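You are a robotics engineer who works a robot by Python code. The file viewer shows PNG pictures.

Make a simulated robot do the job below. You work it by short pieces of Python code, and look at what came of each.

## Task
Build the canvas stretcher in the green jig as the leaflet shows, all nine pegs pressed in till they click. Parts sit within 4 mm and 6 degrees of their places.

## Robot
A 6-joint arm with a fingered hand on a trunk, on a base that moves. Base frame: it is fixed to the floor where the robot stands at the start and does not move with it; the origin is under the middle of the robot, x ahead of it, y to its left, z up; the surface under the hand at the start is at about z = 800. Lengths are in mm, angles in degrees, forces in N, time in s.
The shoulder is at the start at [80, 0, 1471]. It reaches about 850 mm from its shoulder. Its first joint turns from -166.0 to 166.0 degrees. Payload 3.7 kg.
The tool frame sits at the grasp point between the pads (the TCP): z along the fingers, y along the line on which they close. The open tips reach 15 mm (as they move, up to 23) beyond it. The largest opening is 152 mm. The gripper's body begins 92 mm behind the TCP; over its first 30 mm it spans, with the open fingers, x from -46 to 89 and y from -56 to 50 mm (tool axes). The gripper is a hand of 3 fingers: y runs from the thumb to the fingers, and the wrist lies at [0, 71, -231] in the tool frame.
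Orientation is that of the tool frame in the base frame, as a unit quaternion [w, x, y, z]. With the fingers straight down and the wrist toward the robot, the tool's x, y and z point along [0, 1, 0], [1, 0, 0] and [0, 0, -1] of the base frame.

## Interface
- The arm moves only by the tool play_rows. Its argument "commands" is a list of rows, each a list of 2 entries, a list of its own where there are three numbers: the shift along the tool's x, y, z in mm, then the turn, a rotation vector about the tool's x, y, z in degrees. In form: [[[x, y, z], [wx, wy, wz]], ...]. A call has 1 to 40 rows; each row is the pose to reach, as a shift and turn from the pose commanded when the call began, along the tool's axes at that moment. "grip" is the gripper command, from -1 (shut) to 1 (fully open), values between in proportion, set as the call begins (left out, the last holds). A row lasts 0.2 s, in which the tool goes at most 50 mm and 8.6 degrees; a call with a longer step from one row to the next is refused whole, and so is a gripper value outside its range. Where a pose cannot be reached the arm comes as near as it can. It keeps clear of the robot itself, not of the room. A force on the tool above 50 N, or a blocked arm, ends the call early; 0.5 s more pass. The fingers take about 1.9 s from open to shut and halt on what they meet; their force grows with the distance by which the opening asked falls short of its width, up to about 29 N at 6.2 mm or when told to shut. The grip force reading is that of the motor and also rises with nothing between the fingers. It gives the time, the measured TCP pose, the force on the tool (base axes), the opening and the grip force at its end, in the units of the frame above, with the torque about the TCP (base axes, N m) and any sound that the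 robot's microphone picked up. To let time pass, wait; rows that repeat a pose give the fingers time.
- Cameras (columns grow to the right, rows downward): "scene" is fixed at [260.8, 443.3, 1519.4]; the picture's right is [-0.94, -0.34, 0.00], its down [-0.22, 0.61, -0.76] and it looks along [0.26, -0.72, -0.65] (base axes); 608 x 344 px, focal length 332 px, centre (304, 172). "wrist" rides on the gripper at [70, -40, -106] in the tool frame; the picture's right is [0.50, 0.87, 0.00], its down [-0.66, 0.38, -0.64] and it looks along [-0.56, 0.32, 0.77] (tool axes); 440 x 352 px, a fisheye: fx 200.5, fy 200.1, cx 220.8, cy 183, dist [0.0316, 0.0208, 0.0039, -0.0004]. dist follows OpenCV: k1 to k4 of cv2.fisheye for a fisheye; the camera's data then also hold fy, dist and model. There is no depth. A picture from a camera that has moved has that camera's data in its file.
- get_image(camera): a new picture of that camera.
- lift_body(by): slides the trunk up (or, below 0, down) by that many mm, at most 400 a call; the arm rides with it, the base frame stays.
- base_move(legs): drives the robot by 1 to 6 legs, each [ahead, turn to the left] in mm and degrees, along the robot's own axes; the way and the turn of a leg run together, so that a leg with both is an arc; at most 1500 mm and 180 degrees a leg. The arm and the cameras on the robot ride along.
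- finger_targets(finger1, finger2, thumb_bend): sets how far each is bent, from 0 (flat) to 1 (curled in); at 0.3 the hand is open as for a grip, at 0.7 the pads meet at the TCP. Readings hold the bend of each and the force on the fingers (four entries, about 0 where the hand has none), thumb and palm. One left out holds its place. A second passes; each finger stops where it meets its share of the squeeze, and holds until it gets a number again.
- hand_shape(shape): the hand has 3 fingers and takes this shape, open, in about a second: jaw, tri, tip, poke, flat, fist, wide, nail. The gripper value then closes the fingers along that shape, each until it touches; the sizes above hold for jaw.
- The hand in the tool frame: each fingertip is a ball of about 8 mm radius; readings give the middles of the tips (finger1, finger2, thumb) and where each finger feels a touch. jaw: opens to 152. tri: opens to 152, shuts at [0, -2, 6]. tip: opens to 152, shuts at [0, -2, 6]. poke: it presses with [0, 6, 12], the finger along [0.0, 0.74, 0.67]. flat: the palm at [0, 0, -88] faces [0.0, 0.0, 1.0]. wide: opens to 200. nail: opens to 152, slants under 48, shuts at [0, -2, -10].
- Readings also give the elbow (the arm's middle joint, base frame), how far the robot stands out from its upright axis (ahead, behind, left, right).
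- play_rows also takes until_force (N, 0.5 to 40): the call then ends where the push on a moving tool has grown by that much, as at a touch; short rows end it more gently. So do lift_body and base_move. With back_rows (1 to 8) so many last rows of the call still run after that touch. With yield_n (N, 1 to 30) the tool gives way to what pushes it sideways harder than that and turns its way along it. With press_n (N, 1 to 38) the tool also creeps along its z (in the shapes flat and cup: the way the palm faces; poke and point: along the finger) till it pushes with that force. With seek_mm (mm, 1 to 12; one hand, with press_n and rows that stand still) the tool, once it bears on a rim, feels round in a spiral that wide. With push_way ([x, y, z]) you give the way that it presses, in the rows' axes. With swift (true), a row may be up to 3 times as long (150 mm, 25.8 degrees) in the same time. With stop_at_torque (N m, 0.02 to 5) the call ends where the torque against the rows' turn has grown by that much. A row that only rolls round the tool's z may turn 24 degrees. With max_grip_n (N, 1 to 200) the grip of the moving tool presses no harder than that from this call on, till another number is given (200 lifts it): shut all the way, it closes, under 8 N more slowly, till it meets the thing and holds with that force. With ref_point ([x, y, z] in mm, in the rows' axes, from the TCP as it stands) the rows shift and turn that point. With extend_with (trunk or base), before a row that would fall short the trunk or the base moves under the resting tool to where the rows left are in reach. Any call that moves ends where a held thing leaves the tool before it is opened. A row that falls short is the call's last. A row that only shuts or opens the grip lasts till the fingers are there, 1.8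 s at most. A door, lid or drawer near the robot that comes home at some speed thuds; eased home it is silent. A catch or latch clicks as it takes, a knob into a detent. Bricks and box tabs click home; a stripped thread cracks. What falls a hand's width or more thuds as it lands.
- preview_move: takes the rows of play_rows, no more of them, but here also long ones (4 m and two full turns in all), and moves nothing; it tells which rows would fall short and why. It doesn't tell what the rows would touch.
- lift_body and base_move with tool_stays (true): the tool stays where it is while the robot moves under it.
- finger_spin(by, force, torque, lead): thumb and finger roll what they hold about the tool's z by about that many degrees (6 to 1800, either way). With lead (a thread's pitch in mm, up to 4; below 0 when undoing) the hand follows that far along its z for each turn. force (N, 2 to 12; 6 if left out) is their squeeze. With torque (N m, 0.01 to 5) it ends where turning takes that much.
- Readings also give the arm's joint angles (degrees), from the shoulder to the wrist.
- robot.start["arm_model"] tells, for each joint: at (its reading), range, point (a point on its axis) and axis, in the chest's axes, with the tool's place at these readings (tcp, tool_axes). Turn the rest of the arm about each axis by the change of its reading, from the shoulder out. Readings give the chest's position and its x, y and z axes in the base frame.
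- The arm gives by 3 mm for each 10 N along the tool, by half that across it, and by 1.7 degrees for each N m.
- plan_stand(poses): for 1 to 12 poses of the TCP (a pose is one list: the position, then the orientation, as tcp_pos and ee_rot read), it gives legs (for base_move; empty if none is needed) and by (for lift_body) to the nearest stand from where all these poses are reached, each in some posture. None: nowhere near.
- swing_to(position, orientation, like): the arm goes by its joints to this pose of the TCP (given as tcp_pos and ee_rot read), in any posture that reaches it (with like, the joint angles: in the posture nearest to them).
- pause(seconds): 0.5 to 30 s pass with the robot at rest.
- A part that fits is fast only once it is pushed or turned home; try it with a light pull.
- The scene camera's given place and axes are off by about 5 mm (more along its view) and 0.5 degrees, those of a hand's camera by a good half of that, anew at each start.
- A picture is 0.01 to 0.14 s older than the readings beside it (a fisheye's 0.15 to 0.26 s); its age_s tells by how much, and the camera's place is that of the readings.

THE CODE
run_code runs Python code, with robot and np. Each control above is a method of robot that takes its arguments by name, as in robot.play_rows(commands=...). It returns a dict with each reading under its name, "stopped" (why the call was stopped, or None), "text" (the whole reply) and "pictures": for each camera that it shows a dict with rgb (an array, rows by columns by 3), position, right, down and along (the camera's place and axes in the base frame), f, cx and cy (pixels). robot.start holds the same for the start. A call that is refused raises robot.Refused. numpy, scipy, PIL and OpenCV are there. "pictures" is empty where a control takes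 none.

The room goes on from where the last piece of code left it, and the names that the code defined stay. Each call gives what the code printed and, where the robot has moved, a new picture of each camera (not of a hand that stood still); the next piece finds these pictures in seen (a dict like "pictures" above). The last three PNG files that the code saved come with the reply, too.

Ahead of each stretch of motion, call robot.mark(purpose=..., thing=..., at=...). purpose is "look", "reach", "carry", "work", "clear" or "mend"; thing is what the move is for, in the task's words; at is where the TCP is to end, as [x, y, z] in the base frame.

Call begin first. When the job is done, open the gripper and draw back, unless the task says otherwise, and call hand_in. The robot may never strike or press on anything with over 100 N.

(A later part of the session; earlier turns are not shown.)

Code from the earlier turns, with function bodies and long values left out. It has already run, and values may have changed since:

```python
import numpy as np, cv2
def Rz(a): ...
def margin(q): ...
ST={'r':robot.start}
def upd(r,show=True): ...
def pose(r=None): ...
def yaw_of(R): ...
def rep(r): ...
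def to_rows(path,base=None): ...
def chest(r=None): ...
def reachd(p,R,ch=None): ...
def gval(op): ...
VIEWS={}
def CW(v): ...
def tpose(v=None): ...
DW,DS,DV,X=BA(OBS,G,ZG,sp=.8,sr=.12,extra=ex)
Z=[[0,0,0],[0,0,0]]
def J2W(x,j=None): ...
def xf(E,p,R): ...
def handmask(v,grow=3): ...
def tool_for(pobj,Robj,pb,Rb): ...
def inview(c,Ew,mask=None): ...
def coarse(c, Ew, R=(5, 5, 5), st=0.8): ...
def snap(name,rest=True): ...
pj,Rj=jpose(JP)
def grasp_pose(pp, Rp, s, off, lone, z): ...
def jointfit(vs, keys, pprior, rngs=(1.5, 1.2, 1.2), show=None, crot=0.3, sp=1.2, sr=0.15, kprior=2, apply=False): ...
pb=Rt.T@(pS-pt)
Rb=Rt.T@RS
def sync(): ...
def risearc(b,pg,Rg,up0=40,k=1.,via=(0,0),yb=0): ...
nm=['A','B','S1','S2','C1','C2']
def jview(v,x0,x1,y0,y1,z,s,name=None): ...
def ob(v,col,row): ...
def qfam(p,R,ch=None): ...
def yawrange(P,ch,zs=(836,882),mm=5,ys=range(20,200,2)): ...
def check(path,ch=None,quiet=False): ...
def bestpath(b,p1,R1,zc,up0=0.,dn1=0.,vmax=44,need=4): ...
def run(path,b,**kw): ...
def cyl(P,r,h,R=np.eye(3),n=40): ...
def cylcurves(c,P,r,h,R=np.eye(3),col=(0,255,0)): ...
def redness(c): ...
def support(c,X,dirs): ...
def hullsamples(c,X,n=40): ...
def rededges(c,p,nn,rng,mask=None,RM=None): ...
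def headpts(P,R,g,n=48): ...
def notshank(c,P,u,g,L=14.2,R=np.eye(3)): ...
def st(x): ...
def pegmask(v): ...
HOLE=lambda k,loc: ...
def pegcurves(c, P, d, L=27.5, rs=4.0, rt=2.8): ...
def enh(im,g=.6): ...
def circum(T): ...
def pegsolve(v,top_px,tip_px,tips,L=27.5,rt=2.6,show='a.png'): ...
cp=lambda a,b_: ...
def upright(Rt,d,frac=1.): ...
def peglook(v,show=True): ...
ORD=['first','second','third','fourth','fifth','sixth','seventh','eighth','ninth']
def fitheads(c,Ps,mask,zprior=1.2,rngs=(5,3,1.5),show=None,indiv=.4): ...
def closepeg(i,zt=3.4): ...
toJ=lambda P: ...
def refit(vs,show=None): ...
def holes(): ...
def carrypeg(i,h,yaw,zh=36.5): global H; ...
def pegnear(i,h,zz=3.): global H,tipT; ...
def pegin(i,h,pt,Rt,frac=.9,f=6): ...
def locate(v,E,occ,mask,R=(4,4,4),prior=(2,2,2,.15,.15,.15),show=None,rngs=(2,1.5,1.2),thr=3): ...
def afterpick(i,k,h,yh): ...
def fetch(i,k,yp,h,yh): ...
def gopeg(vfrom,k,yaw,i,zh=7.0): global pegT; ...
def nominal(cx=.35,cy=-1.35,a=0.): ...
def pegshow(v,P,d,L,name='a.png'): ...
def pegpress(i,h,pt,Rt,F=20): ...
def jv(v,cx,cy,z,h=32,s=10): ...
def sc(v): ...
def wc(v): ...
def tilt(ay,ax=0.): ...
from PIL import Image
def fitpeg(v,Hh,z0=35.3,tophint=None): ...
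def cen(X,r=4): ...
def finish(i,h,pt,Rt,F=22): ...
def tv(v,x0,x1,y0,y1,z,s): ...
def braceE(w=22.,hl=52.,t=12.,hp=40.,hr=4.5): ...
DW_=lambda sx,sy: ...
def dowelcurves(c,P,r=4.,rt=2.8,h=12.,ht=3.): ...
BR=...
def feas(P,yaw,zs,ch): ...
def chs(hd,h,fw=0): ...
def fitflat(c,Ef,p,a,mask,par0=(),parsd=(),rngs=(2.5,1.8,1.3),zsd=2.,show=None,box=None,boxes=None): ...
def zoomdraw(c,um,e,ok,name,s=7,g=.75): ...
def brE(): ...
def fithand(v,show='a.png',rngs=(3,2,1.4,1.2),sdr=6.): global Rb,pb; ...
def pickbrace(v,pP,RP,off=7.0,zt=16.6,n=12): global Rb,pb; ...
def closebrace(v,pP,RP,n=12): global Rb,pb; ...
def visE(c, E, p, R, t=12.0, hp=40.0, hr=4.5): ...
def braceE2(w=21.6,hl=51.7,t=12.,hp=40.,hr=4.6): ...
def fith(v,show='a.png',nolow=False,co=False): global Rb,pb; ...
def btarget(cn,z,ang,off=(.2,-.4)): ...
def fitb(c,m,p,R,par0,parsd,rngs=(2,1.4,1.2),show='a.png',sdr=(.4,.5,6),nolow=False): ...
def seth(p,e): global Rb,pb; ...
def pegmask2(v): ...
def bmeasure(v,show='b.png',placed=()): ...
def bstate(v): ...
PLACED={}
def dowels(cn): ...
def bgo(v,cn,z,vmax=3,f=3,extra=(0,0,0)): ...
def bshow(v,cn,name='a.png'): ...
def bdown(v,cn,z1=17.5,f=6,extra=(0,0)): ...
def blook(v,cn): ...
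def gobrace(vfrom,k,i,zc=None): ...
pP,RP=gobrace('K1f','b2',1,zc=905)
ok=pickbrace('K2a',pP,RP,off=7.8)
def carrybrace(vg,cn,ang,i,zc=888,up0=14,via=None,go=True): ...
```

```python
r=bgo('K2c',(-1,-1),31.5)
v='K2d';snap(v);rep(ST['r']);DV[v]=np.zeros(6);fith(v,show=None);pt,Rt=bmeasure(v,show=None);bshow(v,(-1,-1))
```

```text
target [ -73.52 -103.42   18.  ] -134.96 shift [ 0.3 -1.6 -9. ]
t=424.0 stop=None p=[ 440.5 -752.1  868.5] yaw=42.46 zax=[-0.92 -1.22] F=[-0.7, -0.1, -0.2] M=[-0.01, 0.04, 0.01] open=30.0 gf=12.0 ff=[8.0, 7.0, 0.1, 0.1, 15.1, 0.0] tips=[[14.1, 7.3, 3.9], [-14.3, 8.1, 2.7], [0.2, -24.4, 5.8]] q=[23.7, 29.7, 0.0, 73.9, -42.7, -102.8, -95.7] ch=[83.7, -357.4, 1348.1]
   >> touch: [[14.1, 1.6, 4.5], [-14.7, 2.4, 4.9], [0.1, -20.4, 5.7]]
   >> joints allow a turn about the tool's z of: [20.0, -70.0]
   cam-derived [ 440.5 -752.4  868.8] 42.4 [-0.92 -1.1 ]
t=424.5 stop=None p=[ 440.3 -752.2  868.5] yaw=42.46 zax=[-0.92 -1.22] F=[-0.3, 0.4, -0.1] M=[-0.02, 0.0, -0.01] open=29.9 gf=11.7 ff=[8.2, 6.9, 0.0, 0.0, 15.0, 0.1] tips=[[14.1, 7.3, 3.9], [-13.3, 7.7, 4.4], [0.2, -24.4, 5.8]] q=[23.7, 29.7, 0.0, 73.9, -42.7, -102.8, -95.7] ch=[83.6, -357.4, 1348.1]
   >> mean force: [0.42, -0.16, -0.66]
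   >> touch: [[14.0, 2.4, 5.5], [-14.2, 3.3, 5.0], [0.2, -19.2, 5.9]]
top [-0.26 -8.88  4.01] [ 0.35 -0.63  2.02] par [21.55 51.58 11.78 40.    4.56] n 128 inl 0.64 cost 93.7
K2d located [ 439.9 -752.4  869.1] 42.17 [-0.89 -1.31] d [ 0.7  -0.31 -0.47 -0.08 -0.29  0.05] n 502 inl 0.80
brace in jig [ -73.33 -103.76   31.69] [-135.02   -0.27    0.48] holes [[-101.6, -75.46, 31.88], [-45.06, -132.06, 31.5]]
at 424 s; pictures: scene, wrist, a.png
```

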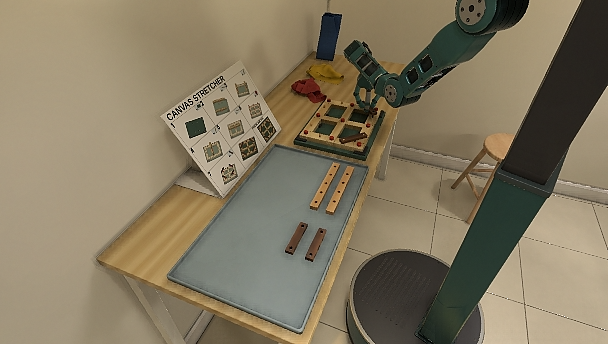

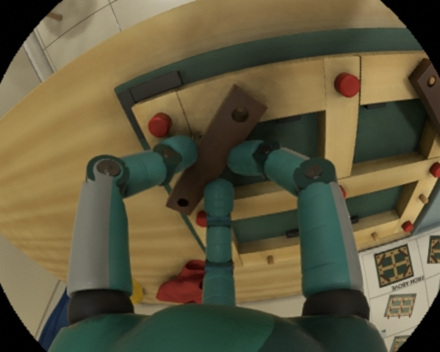

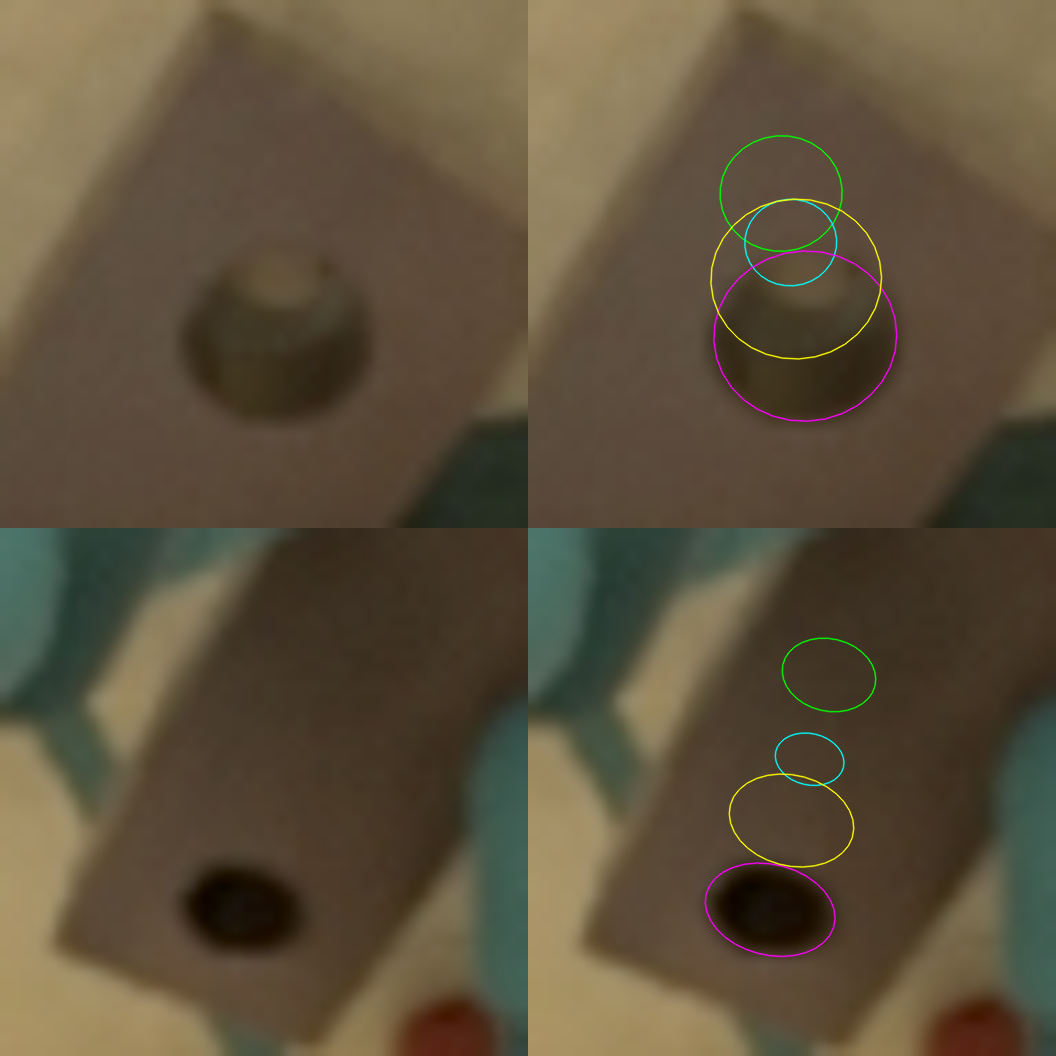

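```python
r=bdown('K2d',(-1,-1),extra=(.6,.3))
pt,Rt=blook('K2e',(-1,-1))
```

```text
t=426.6 stop=None p=[ 441.4 -753.4  854.2] yaw=42.35 zax=[-0.92 -1.22] F=[0.2, -0.2, -0.3] M=[-0.01, 0.0, 0.0] open=29.8 gf=11.7 ff=[8.1, 6.7, 0.0, 0.0, 15.2, 0.1] tips=[[14.1, 7.3, 3.9], [-13.3, 7.7, 4.4], [0.2, -24.4, 5.8]] q=[23.6, 29.6, 0.0, 71.1, -42.3, -100.7, -93.6] ch=[83.5, -357.3, 1348.1]
   >> touch: [[13.7, 2.4, 5.1], [-14.2, 0.7, 5.6], [0.0, -20.5, 6.2]]
   >> joints allow a turn about the tool's z of: [30.0, -70.0]
   cam-derived [ 441.7 -751.9  854.2] 42.26 [-0.88 -1.19]
t=427.1 stop=None p=[ 441.4 -753.4  854.2] yaw=42.46 zax=[-0.92 -1.22] F=[-0.5, -0.6, -0.3] M=[-0.03, 0.03, -0.05] open=29.8 gf=12.4 ff=[8.2, 6.8, 0.0, 0.0, 15.2, 0.0] tips=[[14.1, 7.3, 3.9], [-13.3, 7.7, 4.4], [0.2, -24.4, 5.8]] q=[23.6, 29.6, 0.0, 71.1, -42.3, -100.8, -93.6] ch=[83.6, -357.4, 1348.1]
   >> mean force: [-0.66, -0.2, 0.18]
   >> touch: [[13.5, 2.1, 4.9], [-14.1, 2.3, 4.8], [-0.3, -20.3, 5.9]]
top [-0.39 -8.81  4.47] [ 0.2  -0.75  2.56] par [21.64 51.59 11.86 40.    4.77] n 104 inl 0.84 cost 46.2
K2e located [ 440.9 -752.1  855.1] 42.16 [-0.88 -1.17] d [-0.3   0.04 -1.17  0.   -0.06  0.09] n 504 inl 0.72
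brace in jig [ -72.2  -103.38   17.25] [-135.19   -0.48    1.12] holes [[-100.39, -75.0, 17.58], [-44.01, -131.75, 16.91]]
at 427 s; pictures: scene, wrist, a.png
```

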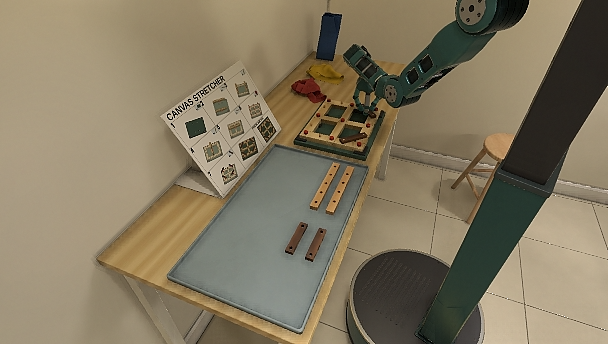

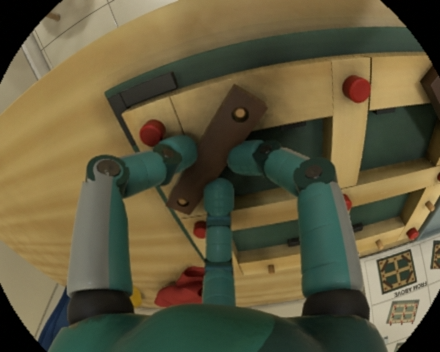

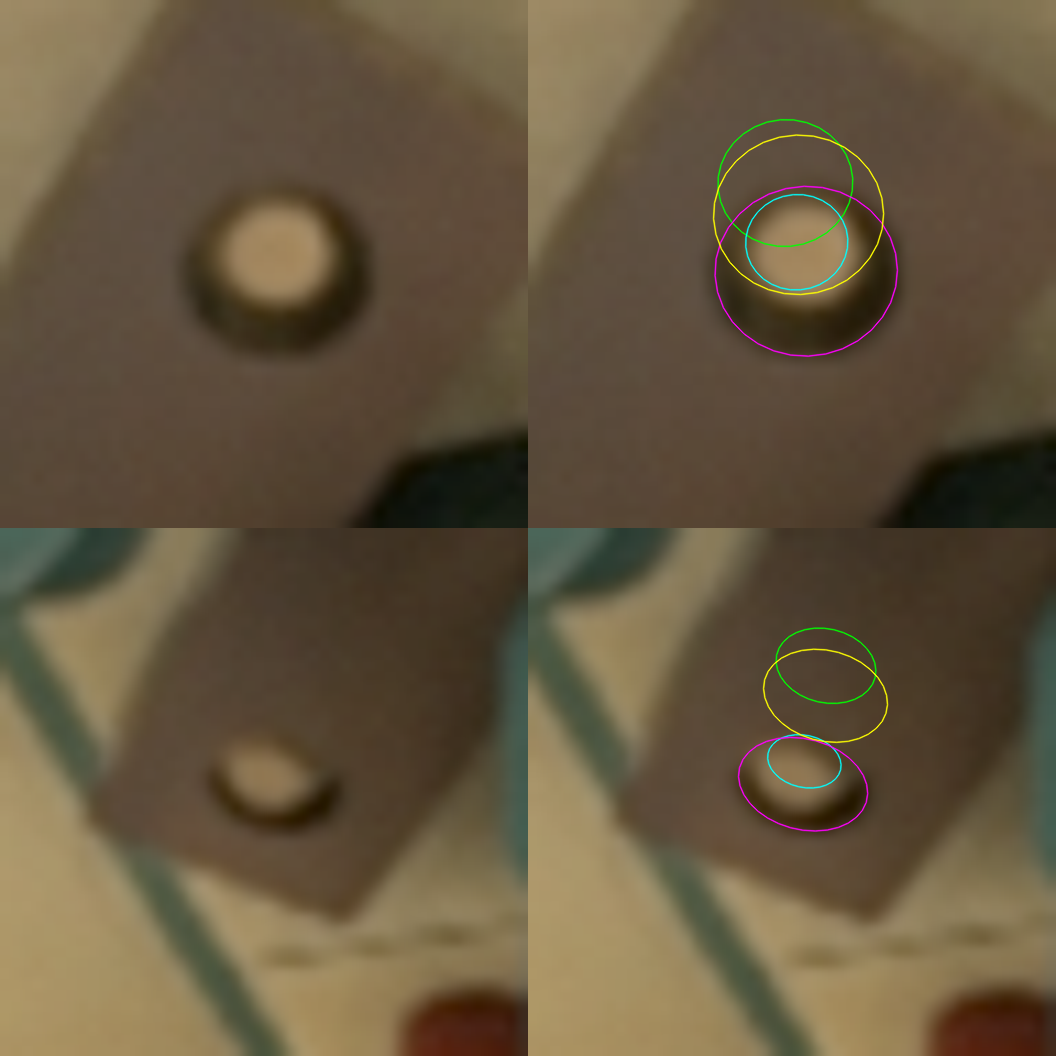

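```python
PLACED[(-1,-1)]=(J2W([-73.0,-103.4,18]),Rj@Rz(-135))
robot.mark(purpose='clear',thing='second dark corner brace',at=[441.,-753.,906.])
r=upd(robot.play_rows(commands=[Z,[[0,0,-1.5],[0,0,0]]],grip=gval(40)))
v='K2r';snap(v,rest=False)
Image.fromarray(cv2.resize(enh(VIEWS[v]['w']['rgb'][70:230,130:290],.7),None,fx=6,fy=6,interpolation=cv2.INTER_CUBIC)).save('b.png')
if max(r['finger forces'])<1.5:
    r=upd(robot.lift_body(by=52))
    v='K2f';snap(v,rest=False);DV[v]=np.zeros(6)
    Image.fromarray(sc(v)).save('a.png')
```

```text
t=428.6 stop=None p=[ 442.3 -752.9  854.6] yaw=42.46 zax=[-0.92 -1.22] F=[-0.2, -0.5, 0.7] M=[0.0, 0.0, 0.0] open=37.9 gf=0.1 ff=[0.0, 0.0, 0.0, 0.0, 0.1, 0.1] tips=[[22.7, 14.2, 6.1], [-22.7, 13.7, 6.6], [-0.2, -27.8, 5.3]] q=[23.6, 29.8, 0.0, 71.1, -42.3, -100.8, -93.8] ch=[83.6, -357.4, 1348.1]
   >> joints allow a turn about the tool's z of: [30.0, -70.0]
t=429.8 stop=None p=[ 442.6 -753.5  905.8] yaw=42.46 zax=[-0.92 -1.22] F=[-0.1, -0.3, 0.0] M=[0.0, 0.01, 0.0] open=38.6 gf=0.2 ff=[0.0, 0.0, 0.0, 0.0, 0.0, 0.0] tips=[[23.9, 14.5, 5.9], [-24.1, 13.5, 6.5], [-0.2, -27.8, 5.3]] q=[23.6, 29.7, 0.0, 71.2, -42.3, -100.9, -93.8] ch=[83.3, -358.6, 1398.4]
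at 430 s; pictures: scene, wrist, b.png, a.png
```

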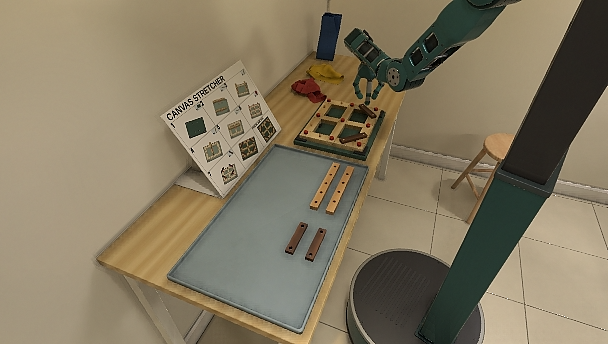

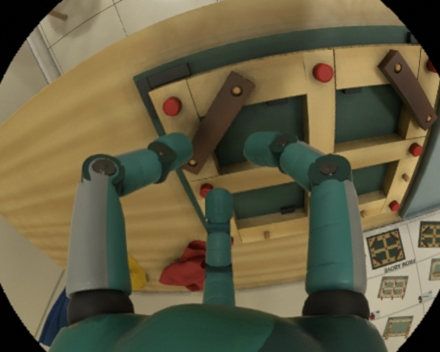

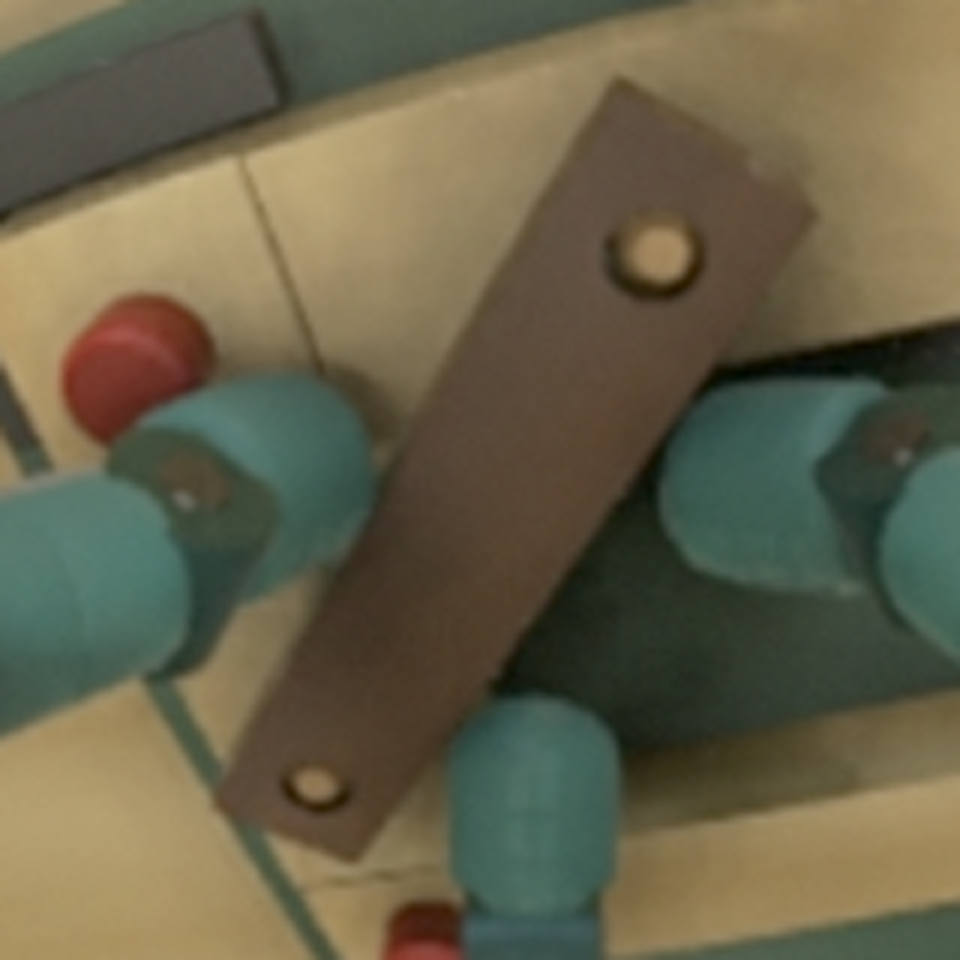

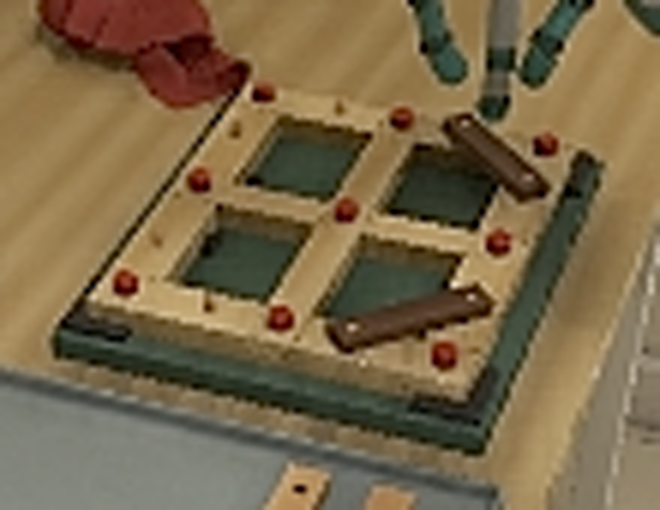

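```python
c0,C0=chest();bx=np.array(ST['r']['robot x, y, heading']);print(c0,bx)
seth([0,-8.6,16.3],(0,0,0))
for h in (1375,1385,1398,1410):
    out=[]
    for z in (17,36,50):
        p1,R1=tool_for(*btarget((1,1),z,-135),pb,Rb);ch=(np.r_[c0[:2],h],C0);q=qfam(p1,R1,ch);out.append((round(reachd(p1,R1,ch),1),None if q is None else (round(margin(q),1),round(q[3],1))))
    print(h,out)
p1,R1=tool_for(*btarget((1,1),17,-135),pb,Rb)
print(robot.preview_move(commands=to_rows([(p1+[0,0,30],R1),(p1,R1)],pose()))['text'])
```

```text
[  83.3 -358.6 1398.4] [  81.4 -355.3  -19.7]
1375 [(np.float64(581.1), (np.float64(6.5), np.float64(47.5))), (np.float64(571.8), (np.float64(2.5), np.float64(53.1))), (np.float64(565.4), (np.float64(-0.1), np.float64(56.6)))]
1385 [(np.float64(586.1), (np.float64(8.9), np.float64(44.0))), (np.float64(576.6), (np.float64(4.6), np.float64(50.3))), (np.float64(570.0), (np.float64(1.8), np.float64(54.2)))]
1398 [(np.float64(592.9), (np.float64(12.4), np.float64(38.6))), (np.float64(583.1), (np.float64(7.5), np.float64(46.2))), (np.float64(576.2), (np.float64(4.4), np.float64(50.6)))]
1410 [(np.float64(599.3), (np.float64(16.3), np.float64(32.1))), (np.float64(589.2), (np.float64(10.4), np.float64(41.7))), (np.float64(582.1), (np.float64(7.0), np.float64(46.8)))]
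every row is in reach
fingertips at the last pose, as now bent (base frame): [[589.0, -526.0, 850.0], [621.0, -562.0, 850.0], [574.0, -572.0, 850.0]]
at 430 s; pictures: scene, wrist
```

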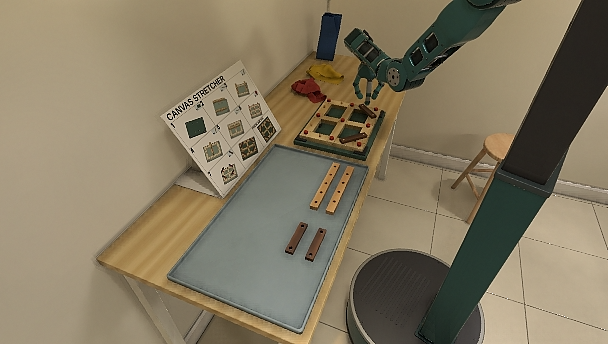

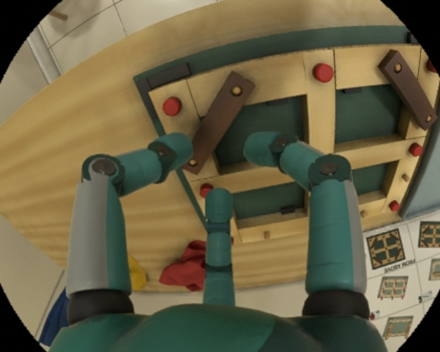

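```python
pP,RP=gobrace('K2f','b3',2,zc=902)
```

```text
rows 21 margin 13.5 reach 524.7 bulge 0
t=434.5 stop=None p=[474.1 -83.2 844.5] yaw=177.89 zax=[-0.09 -0.24] F=[-0.1, -0.2, -0.5] M=[0.01, 0.01, 0.0] open=49.1 gf=0.1 ff=[0.1, 0.0, 0.0, 0.0, 0.1, 0.0] tips=[[29.4, 16.6, 5.8], [-29.0, 17.1, 5.6], [-0.1, -33.0, 6.8]] q=[-70.8, 15.8, 0.0, 80.5, -32.7, -73.0, -123.5] ch=[83.2, -358.4, 1398.4]
   >> joints allow a turn about the tool's z of: [300.0, -40.0]
t=435.0 stop=None p=[474.  -83.3 844.3] yaw=177.73 zax=[-0.17 -0.16] F=[-0.4, -0.2, 0.2] M=[0.02, 0.0, -0.01] open=49.1 gf=0.0 ff=[0.1, 0.1, 0.0, 0.0, 0.1, 0.0] tips=[[29.4, 16.6, 5.8], [-29.0, 17.1, 5.6], [-0.1, -33.0, 6.8]] q=[-70.8, 15.7, 0.0, 80.6, -32.8, -72.9, -123.3] ch=[83.3, -358.3, 1398.4]
   >> mean force: [0.0, 0.07, 0.04]
flat [483.65 -83.11 805.73  -2.44  21.46  51.85  12.    40.     4.49] n 136 inl 0.85
[475.27672026 -81.82816919 843.92980519]
at 435 s; pictures: scene, wrist, a.png
```

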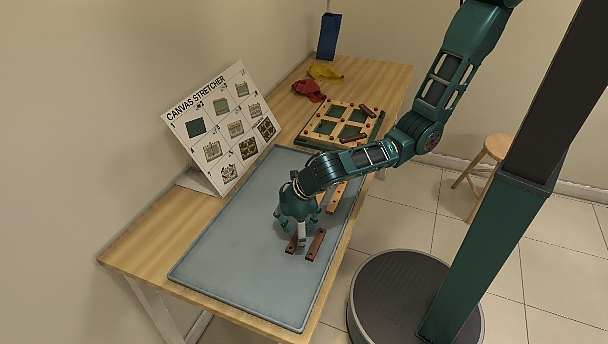

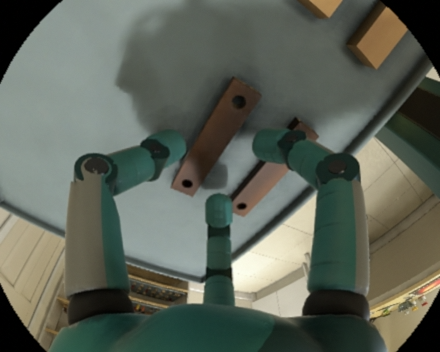

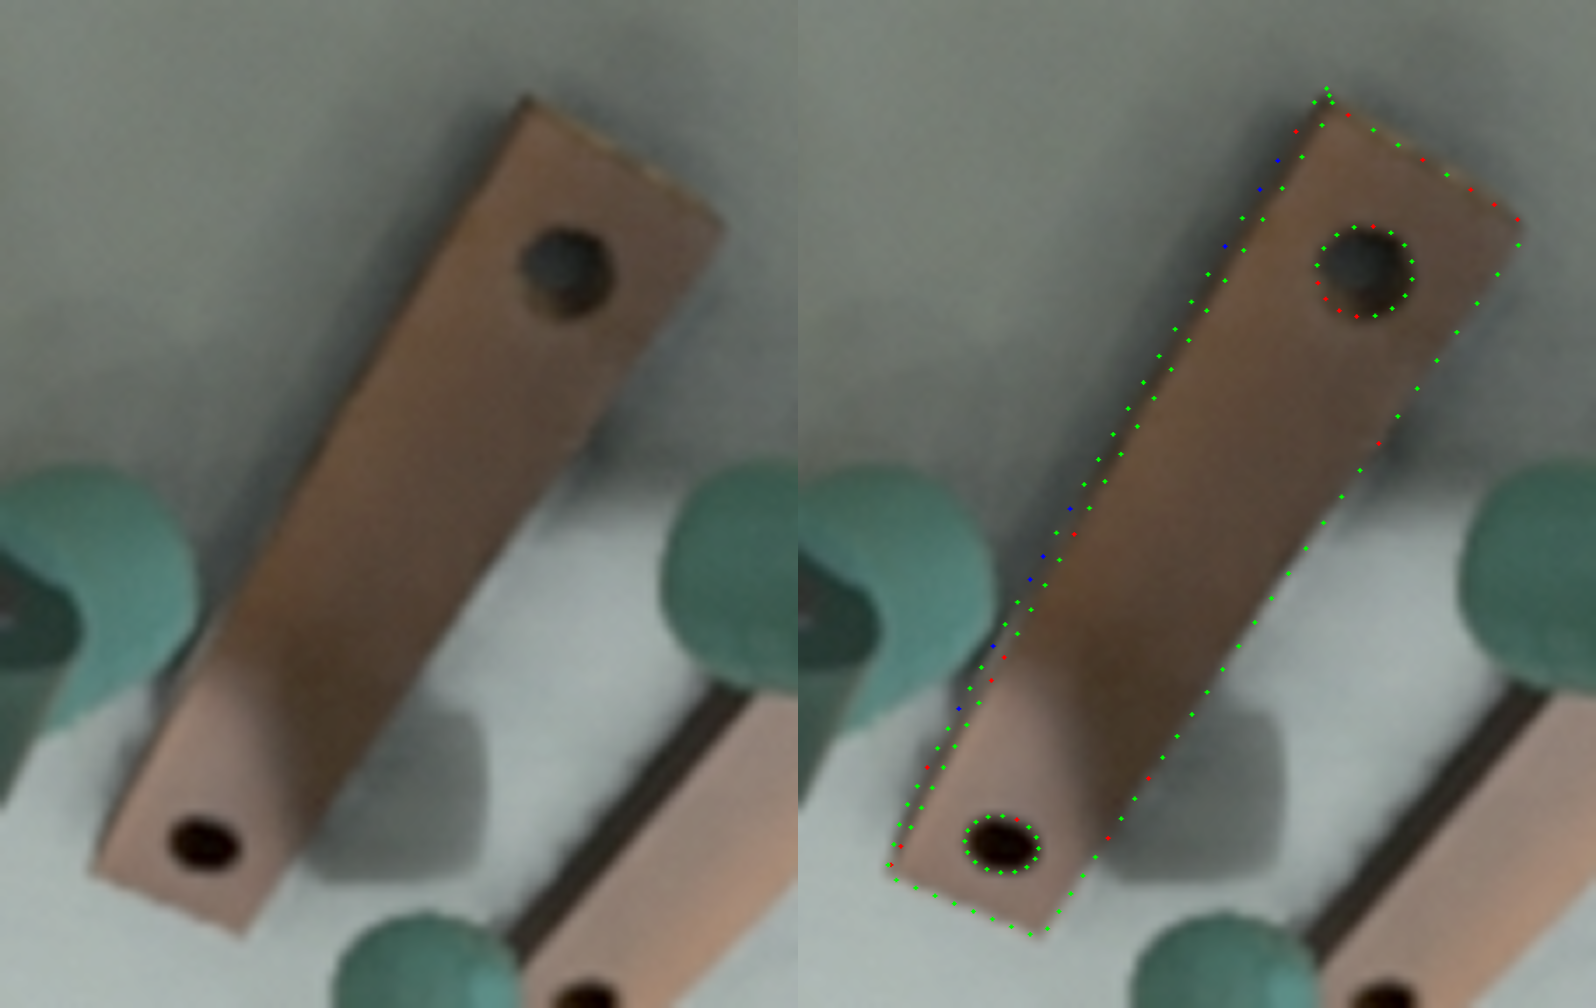

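```python
pP[2]=805.9
ok=pickbrace('K3a',pP,RP,off=7.8);print(ok)
```

```text
[475.85501851 -82.77640945 822.5       ]
t=436.2 stop=None p=[476.2 -83.7 820.8] yaw=177.73 zax=[-0.17 -0.16] F=[-0.2, 0.7, -1.1] M=[-0.02, -0.01, 0.0] open=49.1 gf=0.1 ff=[0.1, 0.0, 0.0, 0.0, 0.1, 0.1] tips=[[29.4, 16.6, 5.8], [-29.0, 17.1, 5.6], [-0.1, -33.0, 6.8]] q=[-70.5, 16.0, 0.0, 75.6, -33.6, -68.9, -120.8] ch=[83.4, -358.2, 1398.4]
   >> joints allow a turn about the tool's z of: [100.0, -40.0]
   cam-derived [474.8 -83.5 822.6] 177.66 [-0.2  -0.19]
before closing [-0.79 -8.88 16.66]
t=438.3 stop=None p=[476.  -83.8 821.3] yaw=177.73 zax=[-0.   -0.16] F=[-0.5, 0.1, 0.9] M=[0.0, -0.05, 0.01] open=25.5 gf=11.9 ff=[8.6, 9.0, 0.0, 0.0, 18.4, 0.0] tips=[[13.8, 8.8, 3.7], [-14.0, 8.4, 4.6], [0.5, -25.2, 6.9]] q=[-70.6, 15.9, 0.0, 75.7, -33.6, -68.9, -120.8] ch=[83.1, -358.3, 1398.4]
   >> mean force: [-0.42, 0.19, 0.74]
   >> touch: [[14.8, 3.4, 7.6], [-14.0, 3.0, 6.5], [-0.2, -20.1, 7.1]]
in hand [-0.59 -8.06 16.95] [-0.11  0.55  2.22] n 122 inl 0.75 sd [0.06 0.07 0.19 0.18 0.41 0.06]
True
at 438 s; pictures: scene, wrist, a.png
```

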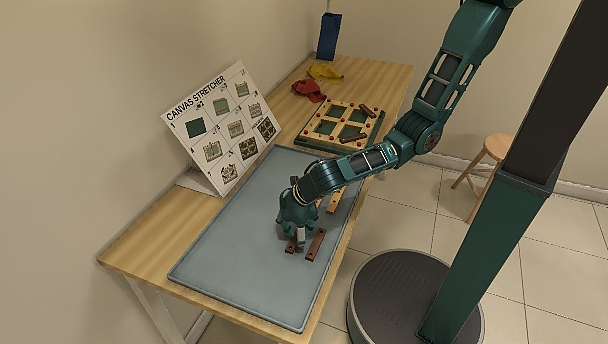

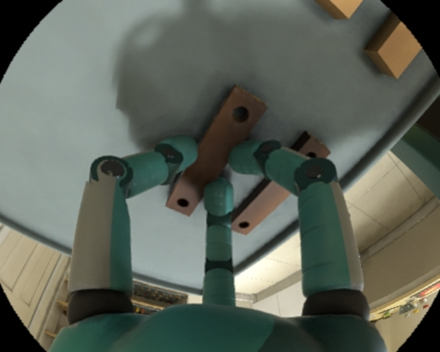

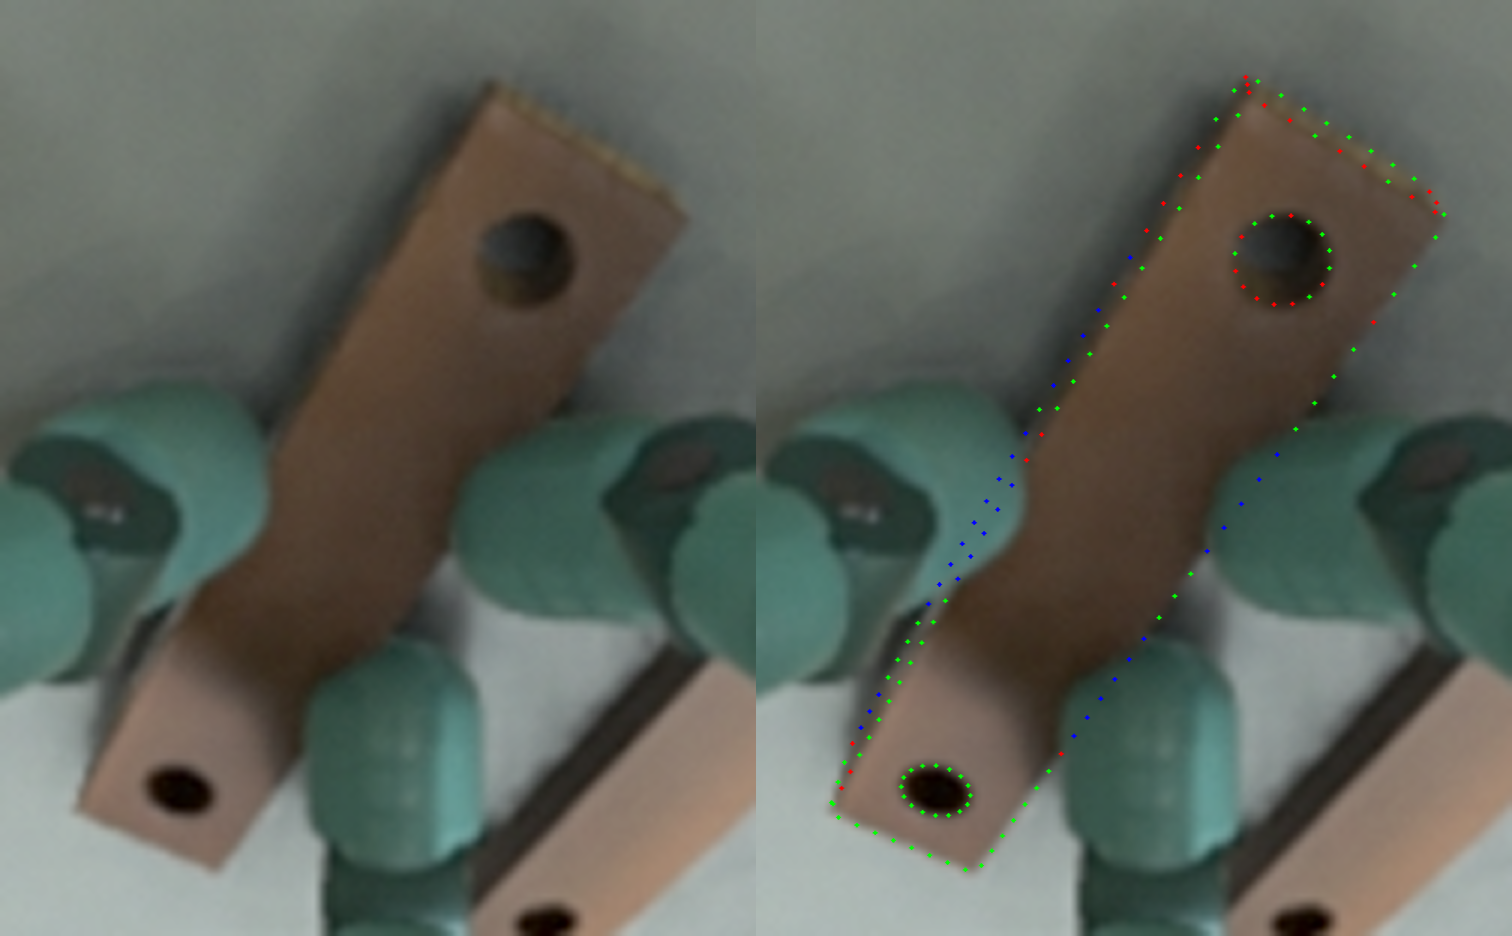

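```python
seth([-.4,-8.4,16.6],(0,.2,.3));fith('K3a_g',show=None,nolow=True)
nominal(.2,-.2)
carrybrace('K3a_g',(1,1),-135,2,zc=884)
```

```text
top [-0.56 -8.5   4.93] [-0.06  0.35  0.91] par [21.56 51.81 11.82 40.    4.65] n 123 inl 0.72 cost 78.1
rows 21 margin 4.4 reach 586.2 bulge 5
t=443.0 stop=None p=[ 598.7 -555.   874.6] yaw=42.61 zax=[-0.66 -0.08] F=[0.1, -0.3, 0.2] M=[0.01, 0.01, -0.03] open=25.0 gf=12.6 ff=[8.7, 8.6, 0.0, 0.1, 17.5, 0.1] tips=[[13.8, 8.8, 3.7], [-14.0, 8.4, 4.6], [0.5, -25.2, 6.9]] q=[-5.7, 41.2, 0.0, 43.0, -34.3, -106.6, -60.0] ch=[83.5, -358.3, 1398.4]
   >> touch: [[13.6, 1.3, 8.3], [-13.7, 2.0, 6.6], [0.1, -20.1, 7.1]]
   >> joints allow a turn about the tool's z of: [30.0, -110.0]
t=443.5 stop=None p=[ 598.4 -554.8  874.4] yaw=42.72 zax=[-0.77 -0.04] F=[-0.3, -0.3, 0.1] M=[0.0, -0.02, -0.03] open=25.5 gf=11.9 ff=[8.7, 8.9, 0.0, 0.1, 17.6, 0.0] tips=[[13.8, 8.8, 3.7], [-14.0, 8.4, 4.6], [0.5, -25.2, 6.9]] q=[-5.8, 41.1, 0.0, 43.1, -34.3, -106.7, -60.0] ch=[83.3, -358.4, 1398.4]
   >> mean force: [0.01, -0.25, -0.4]
   >> touch: [[13.8, 1.5, 7.2], [-14.1, 2.2, 7.1], [0.0, -19.5, 7.0]]
top [-0.45 -8.85  4.59] [-0.07  0.69  1.9 ] par [21.31 51.61 11.69 40.    4.6 ] n 122 inl 0.73 cost 87.0
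K3c located [ 596.8 -553.9  877. ] 42.5 [-0.27 -0.06] d [-2.4  -0.83 -2.45 -0.35  0.11  0.26] n 347 inl 0.73
brace in jig [ 75.37 101.33  38.88] [-135.1     0.55    1.66] holes [[47.13, 129.66, 38.5], [103.6, 73.0, 39.26]]
cost 83.7 {} common rot [-0.13  0.08  0.19]
  K3c [-2.69  0.07 -2.36 -0.21  0.14  0.31]
  A [-101.7   -0.2    0. ] [-0.  0.  0.]
  B [101.94  -0.2    0.  ] [-0.06  0.   -0.  ]
  S1 [   0.6  -131.96    0.  ] [-90.04   0.    -0.  ]
  S2 [  0.74 131.21  -0.  ] [-90.08   0.     0.  ]
  C1 [ 0.71 -0.91 -0.  ] [-90.2  -0.   -0. ]
  C2 [ 0.49 -0.49  0.  ] [-0.01  0.    0.  ]
brace in jig [ 75.77 101.04  39.2 ] [-135.11    0.4     1.64] holes [[47.54, 129.38, 38.92], [104.0, 72.71, 39.48]]
(array([102.02442989,  74.69620904,  18.00098107]), array([ 46.14369759, 131.1507444 ,  17.99965368]))
at 443 s; pictures: scene, wrist, b.png, a.png
```

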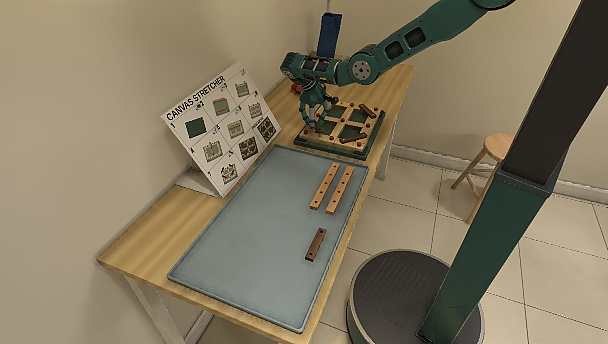

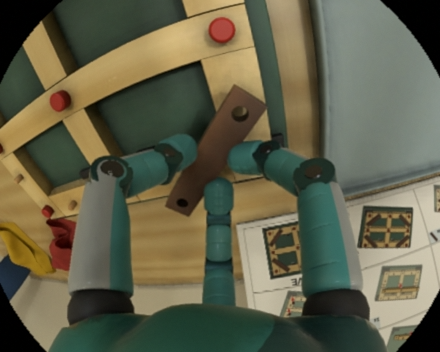

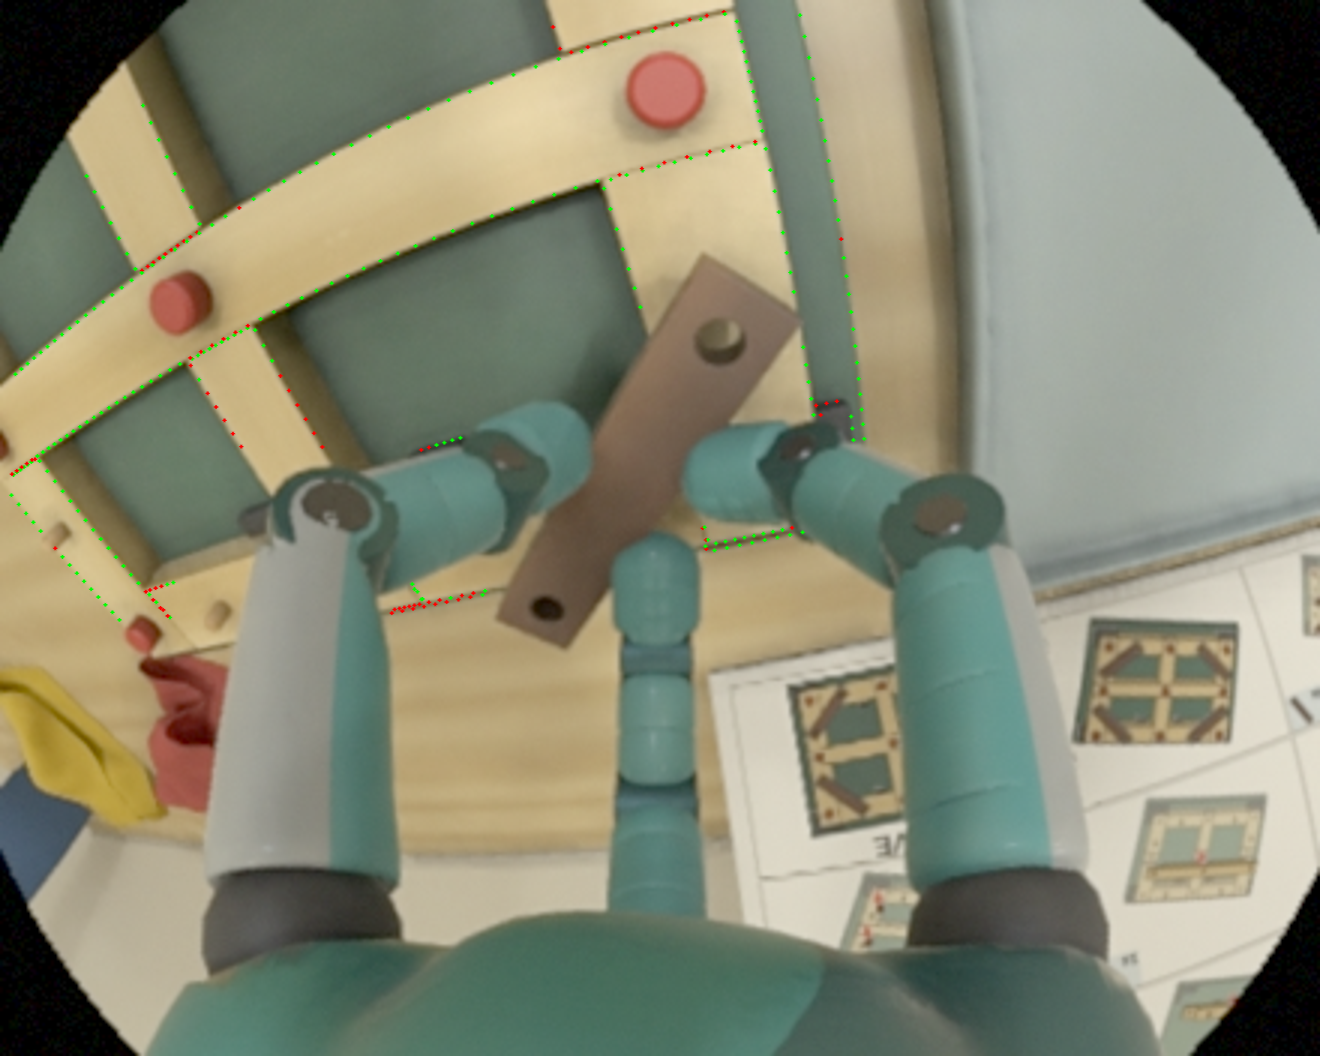

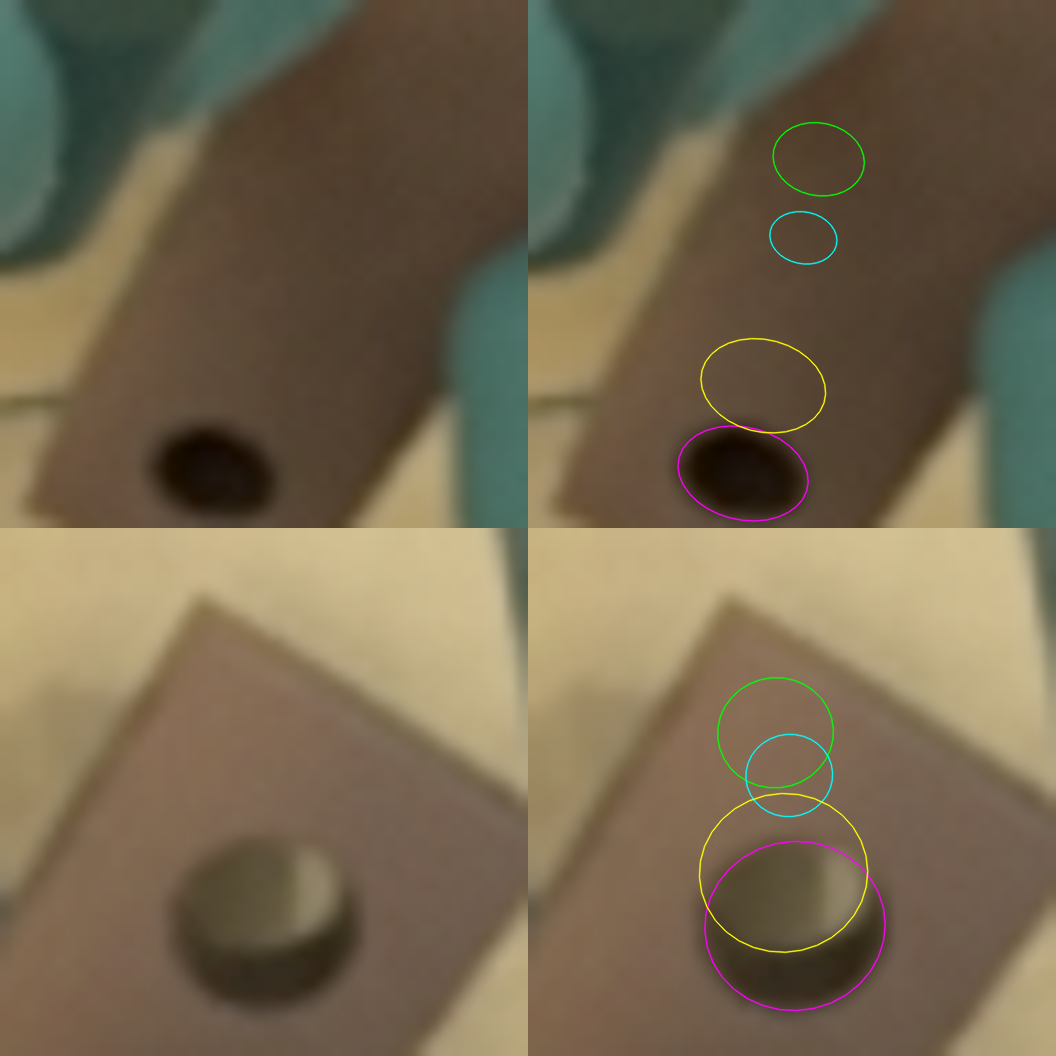

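```python
r=bgo('K3c',(1,1),31.5)
v='K3d';snap(v);rep(ST['r']);DV[v]=np.zeros(6);fith(v,show=None);pt,Rt=bmeasure(v,show=None);bshow(v,(1,1))
```

```text
target [ 74.08 102.92  18.  ] -135.29 shift [-1.2  2.2 -7.9]
t=444.4 stop=None p=[ 595.6 -551.4  865.9] yaw=42.11 zax=[-2.06 -0.97] F=[0.1, 0.3, 0.9] M=[0.01, -0.02, 0.04] open=25.5 gf=12.2 ff=[7.9, 8.8, 0.0, 0.1, 16.7, 0.1] tips=[[13.1, 7.9, 4.2], [-12.4, 7.5, 4.7], [0.5, -25.2, 6.9]] q=[-6.5, 43.1, 0.0, 36.6, -34.5, -104.6, -56.8] ch=[83.1, -358.6, 1398.4]
   >> touch: [[12.9, 2.8, 8.1], [-13.0, 1.5, 7.8], [-0.4, -20.0, 6.9]]
   >> joints allow a turn about the tool's z of: [10.0, -110.0]
   cam-derived [ 596.1 -549.3  866.4] 42.18 [-1.93 -1.17]
t=444.9 stop=None p=[ 595.8 -551.3  865.9] yaw=42.11 zax=[-2.06 -0.97] F=[-0.8, 0.6, -0.2] M=[0.0, -0.03, -0.01] open=25.5 gf=11.4 ff=[7.7, 8.8, 0.0, 0.0, 16.6, 0.1] tips=[[13.1, 7.9, 4.2], [-12.4, 7.5, 4.7], [0.5, -25.2, 6.9]] q=[-6.5, 43.1, 0.0, 36.8, -34.5, -104.6, -56.8] ch=[83.3, -358.5, 1398.4]
   >> mean force: [0.06, -0.34, -0.27]
   >> touch: [[12.9, 1.7, 6.4], [-12.9, 2.3, 6.2], [0.4, -19.8, 6.4]]
top [-0.63 -9.08  4.77] [-0.65  0.4   2.83] par [21.45 51.52 11.8  40.    4.6 ] n 122 inl 0.69 cost 94.5
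K3d located [ 596.  -551.5  868.3] 42.03 [-1.81 -0.97] d [-2.64  1.52 -1.1  -0.03  0.06  0.26] n 337 inl 0.79
brace in jig [ 74.04 103.28  30.19] [-136.15   -0.07    0.82] holes [[46.32, 132.13, 30.24], [101.75, 74.44, 30.14]]
at 445 s; pictures: scene, wrist, a.png
```

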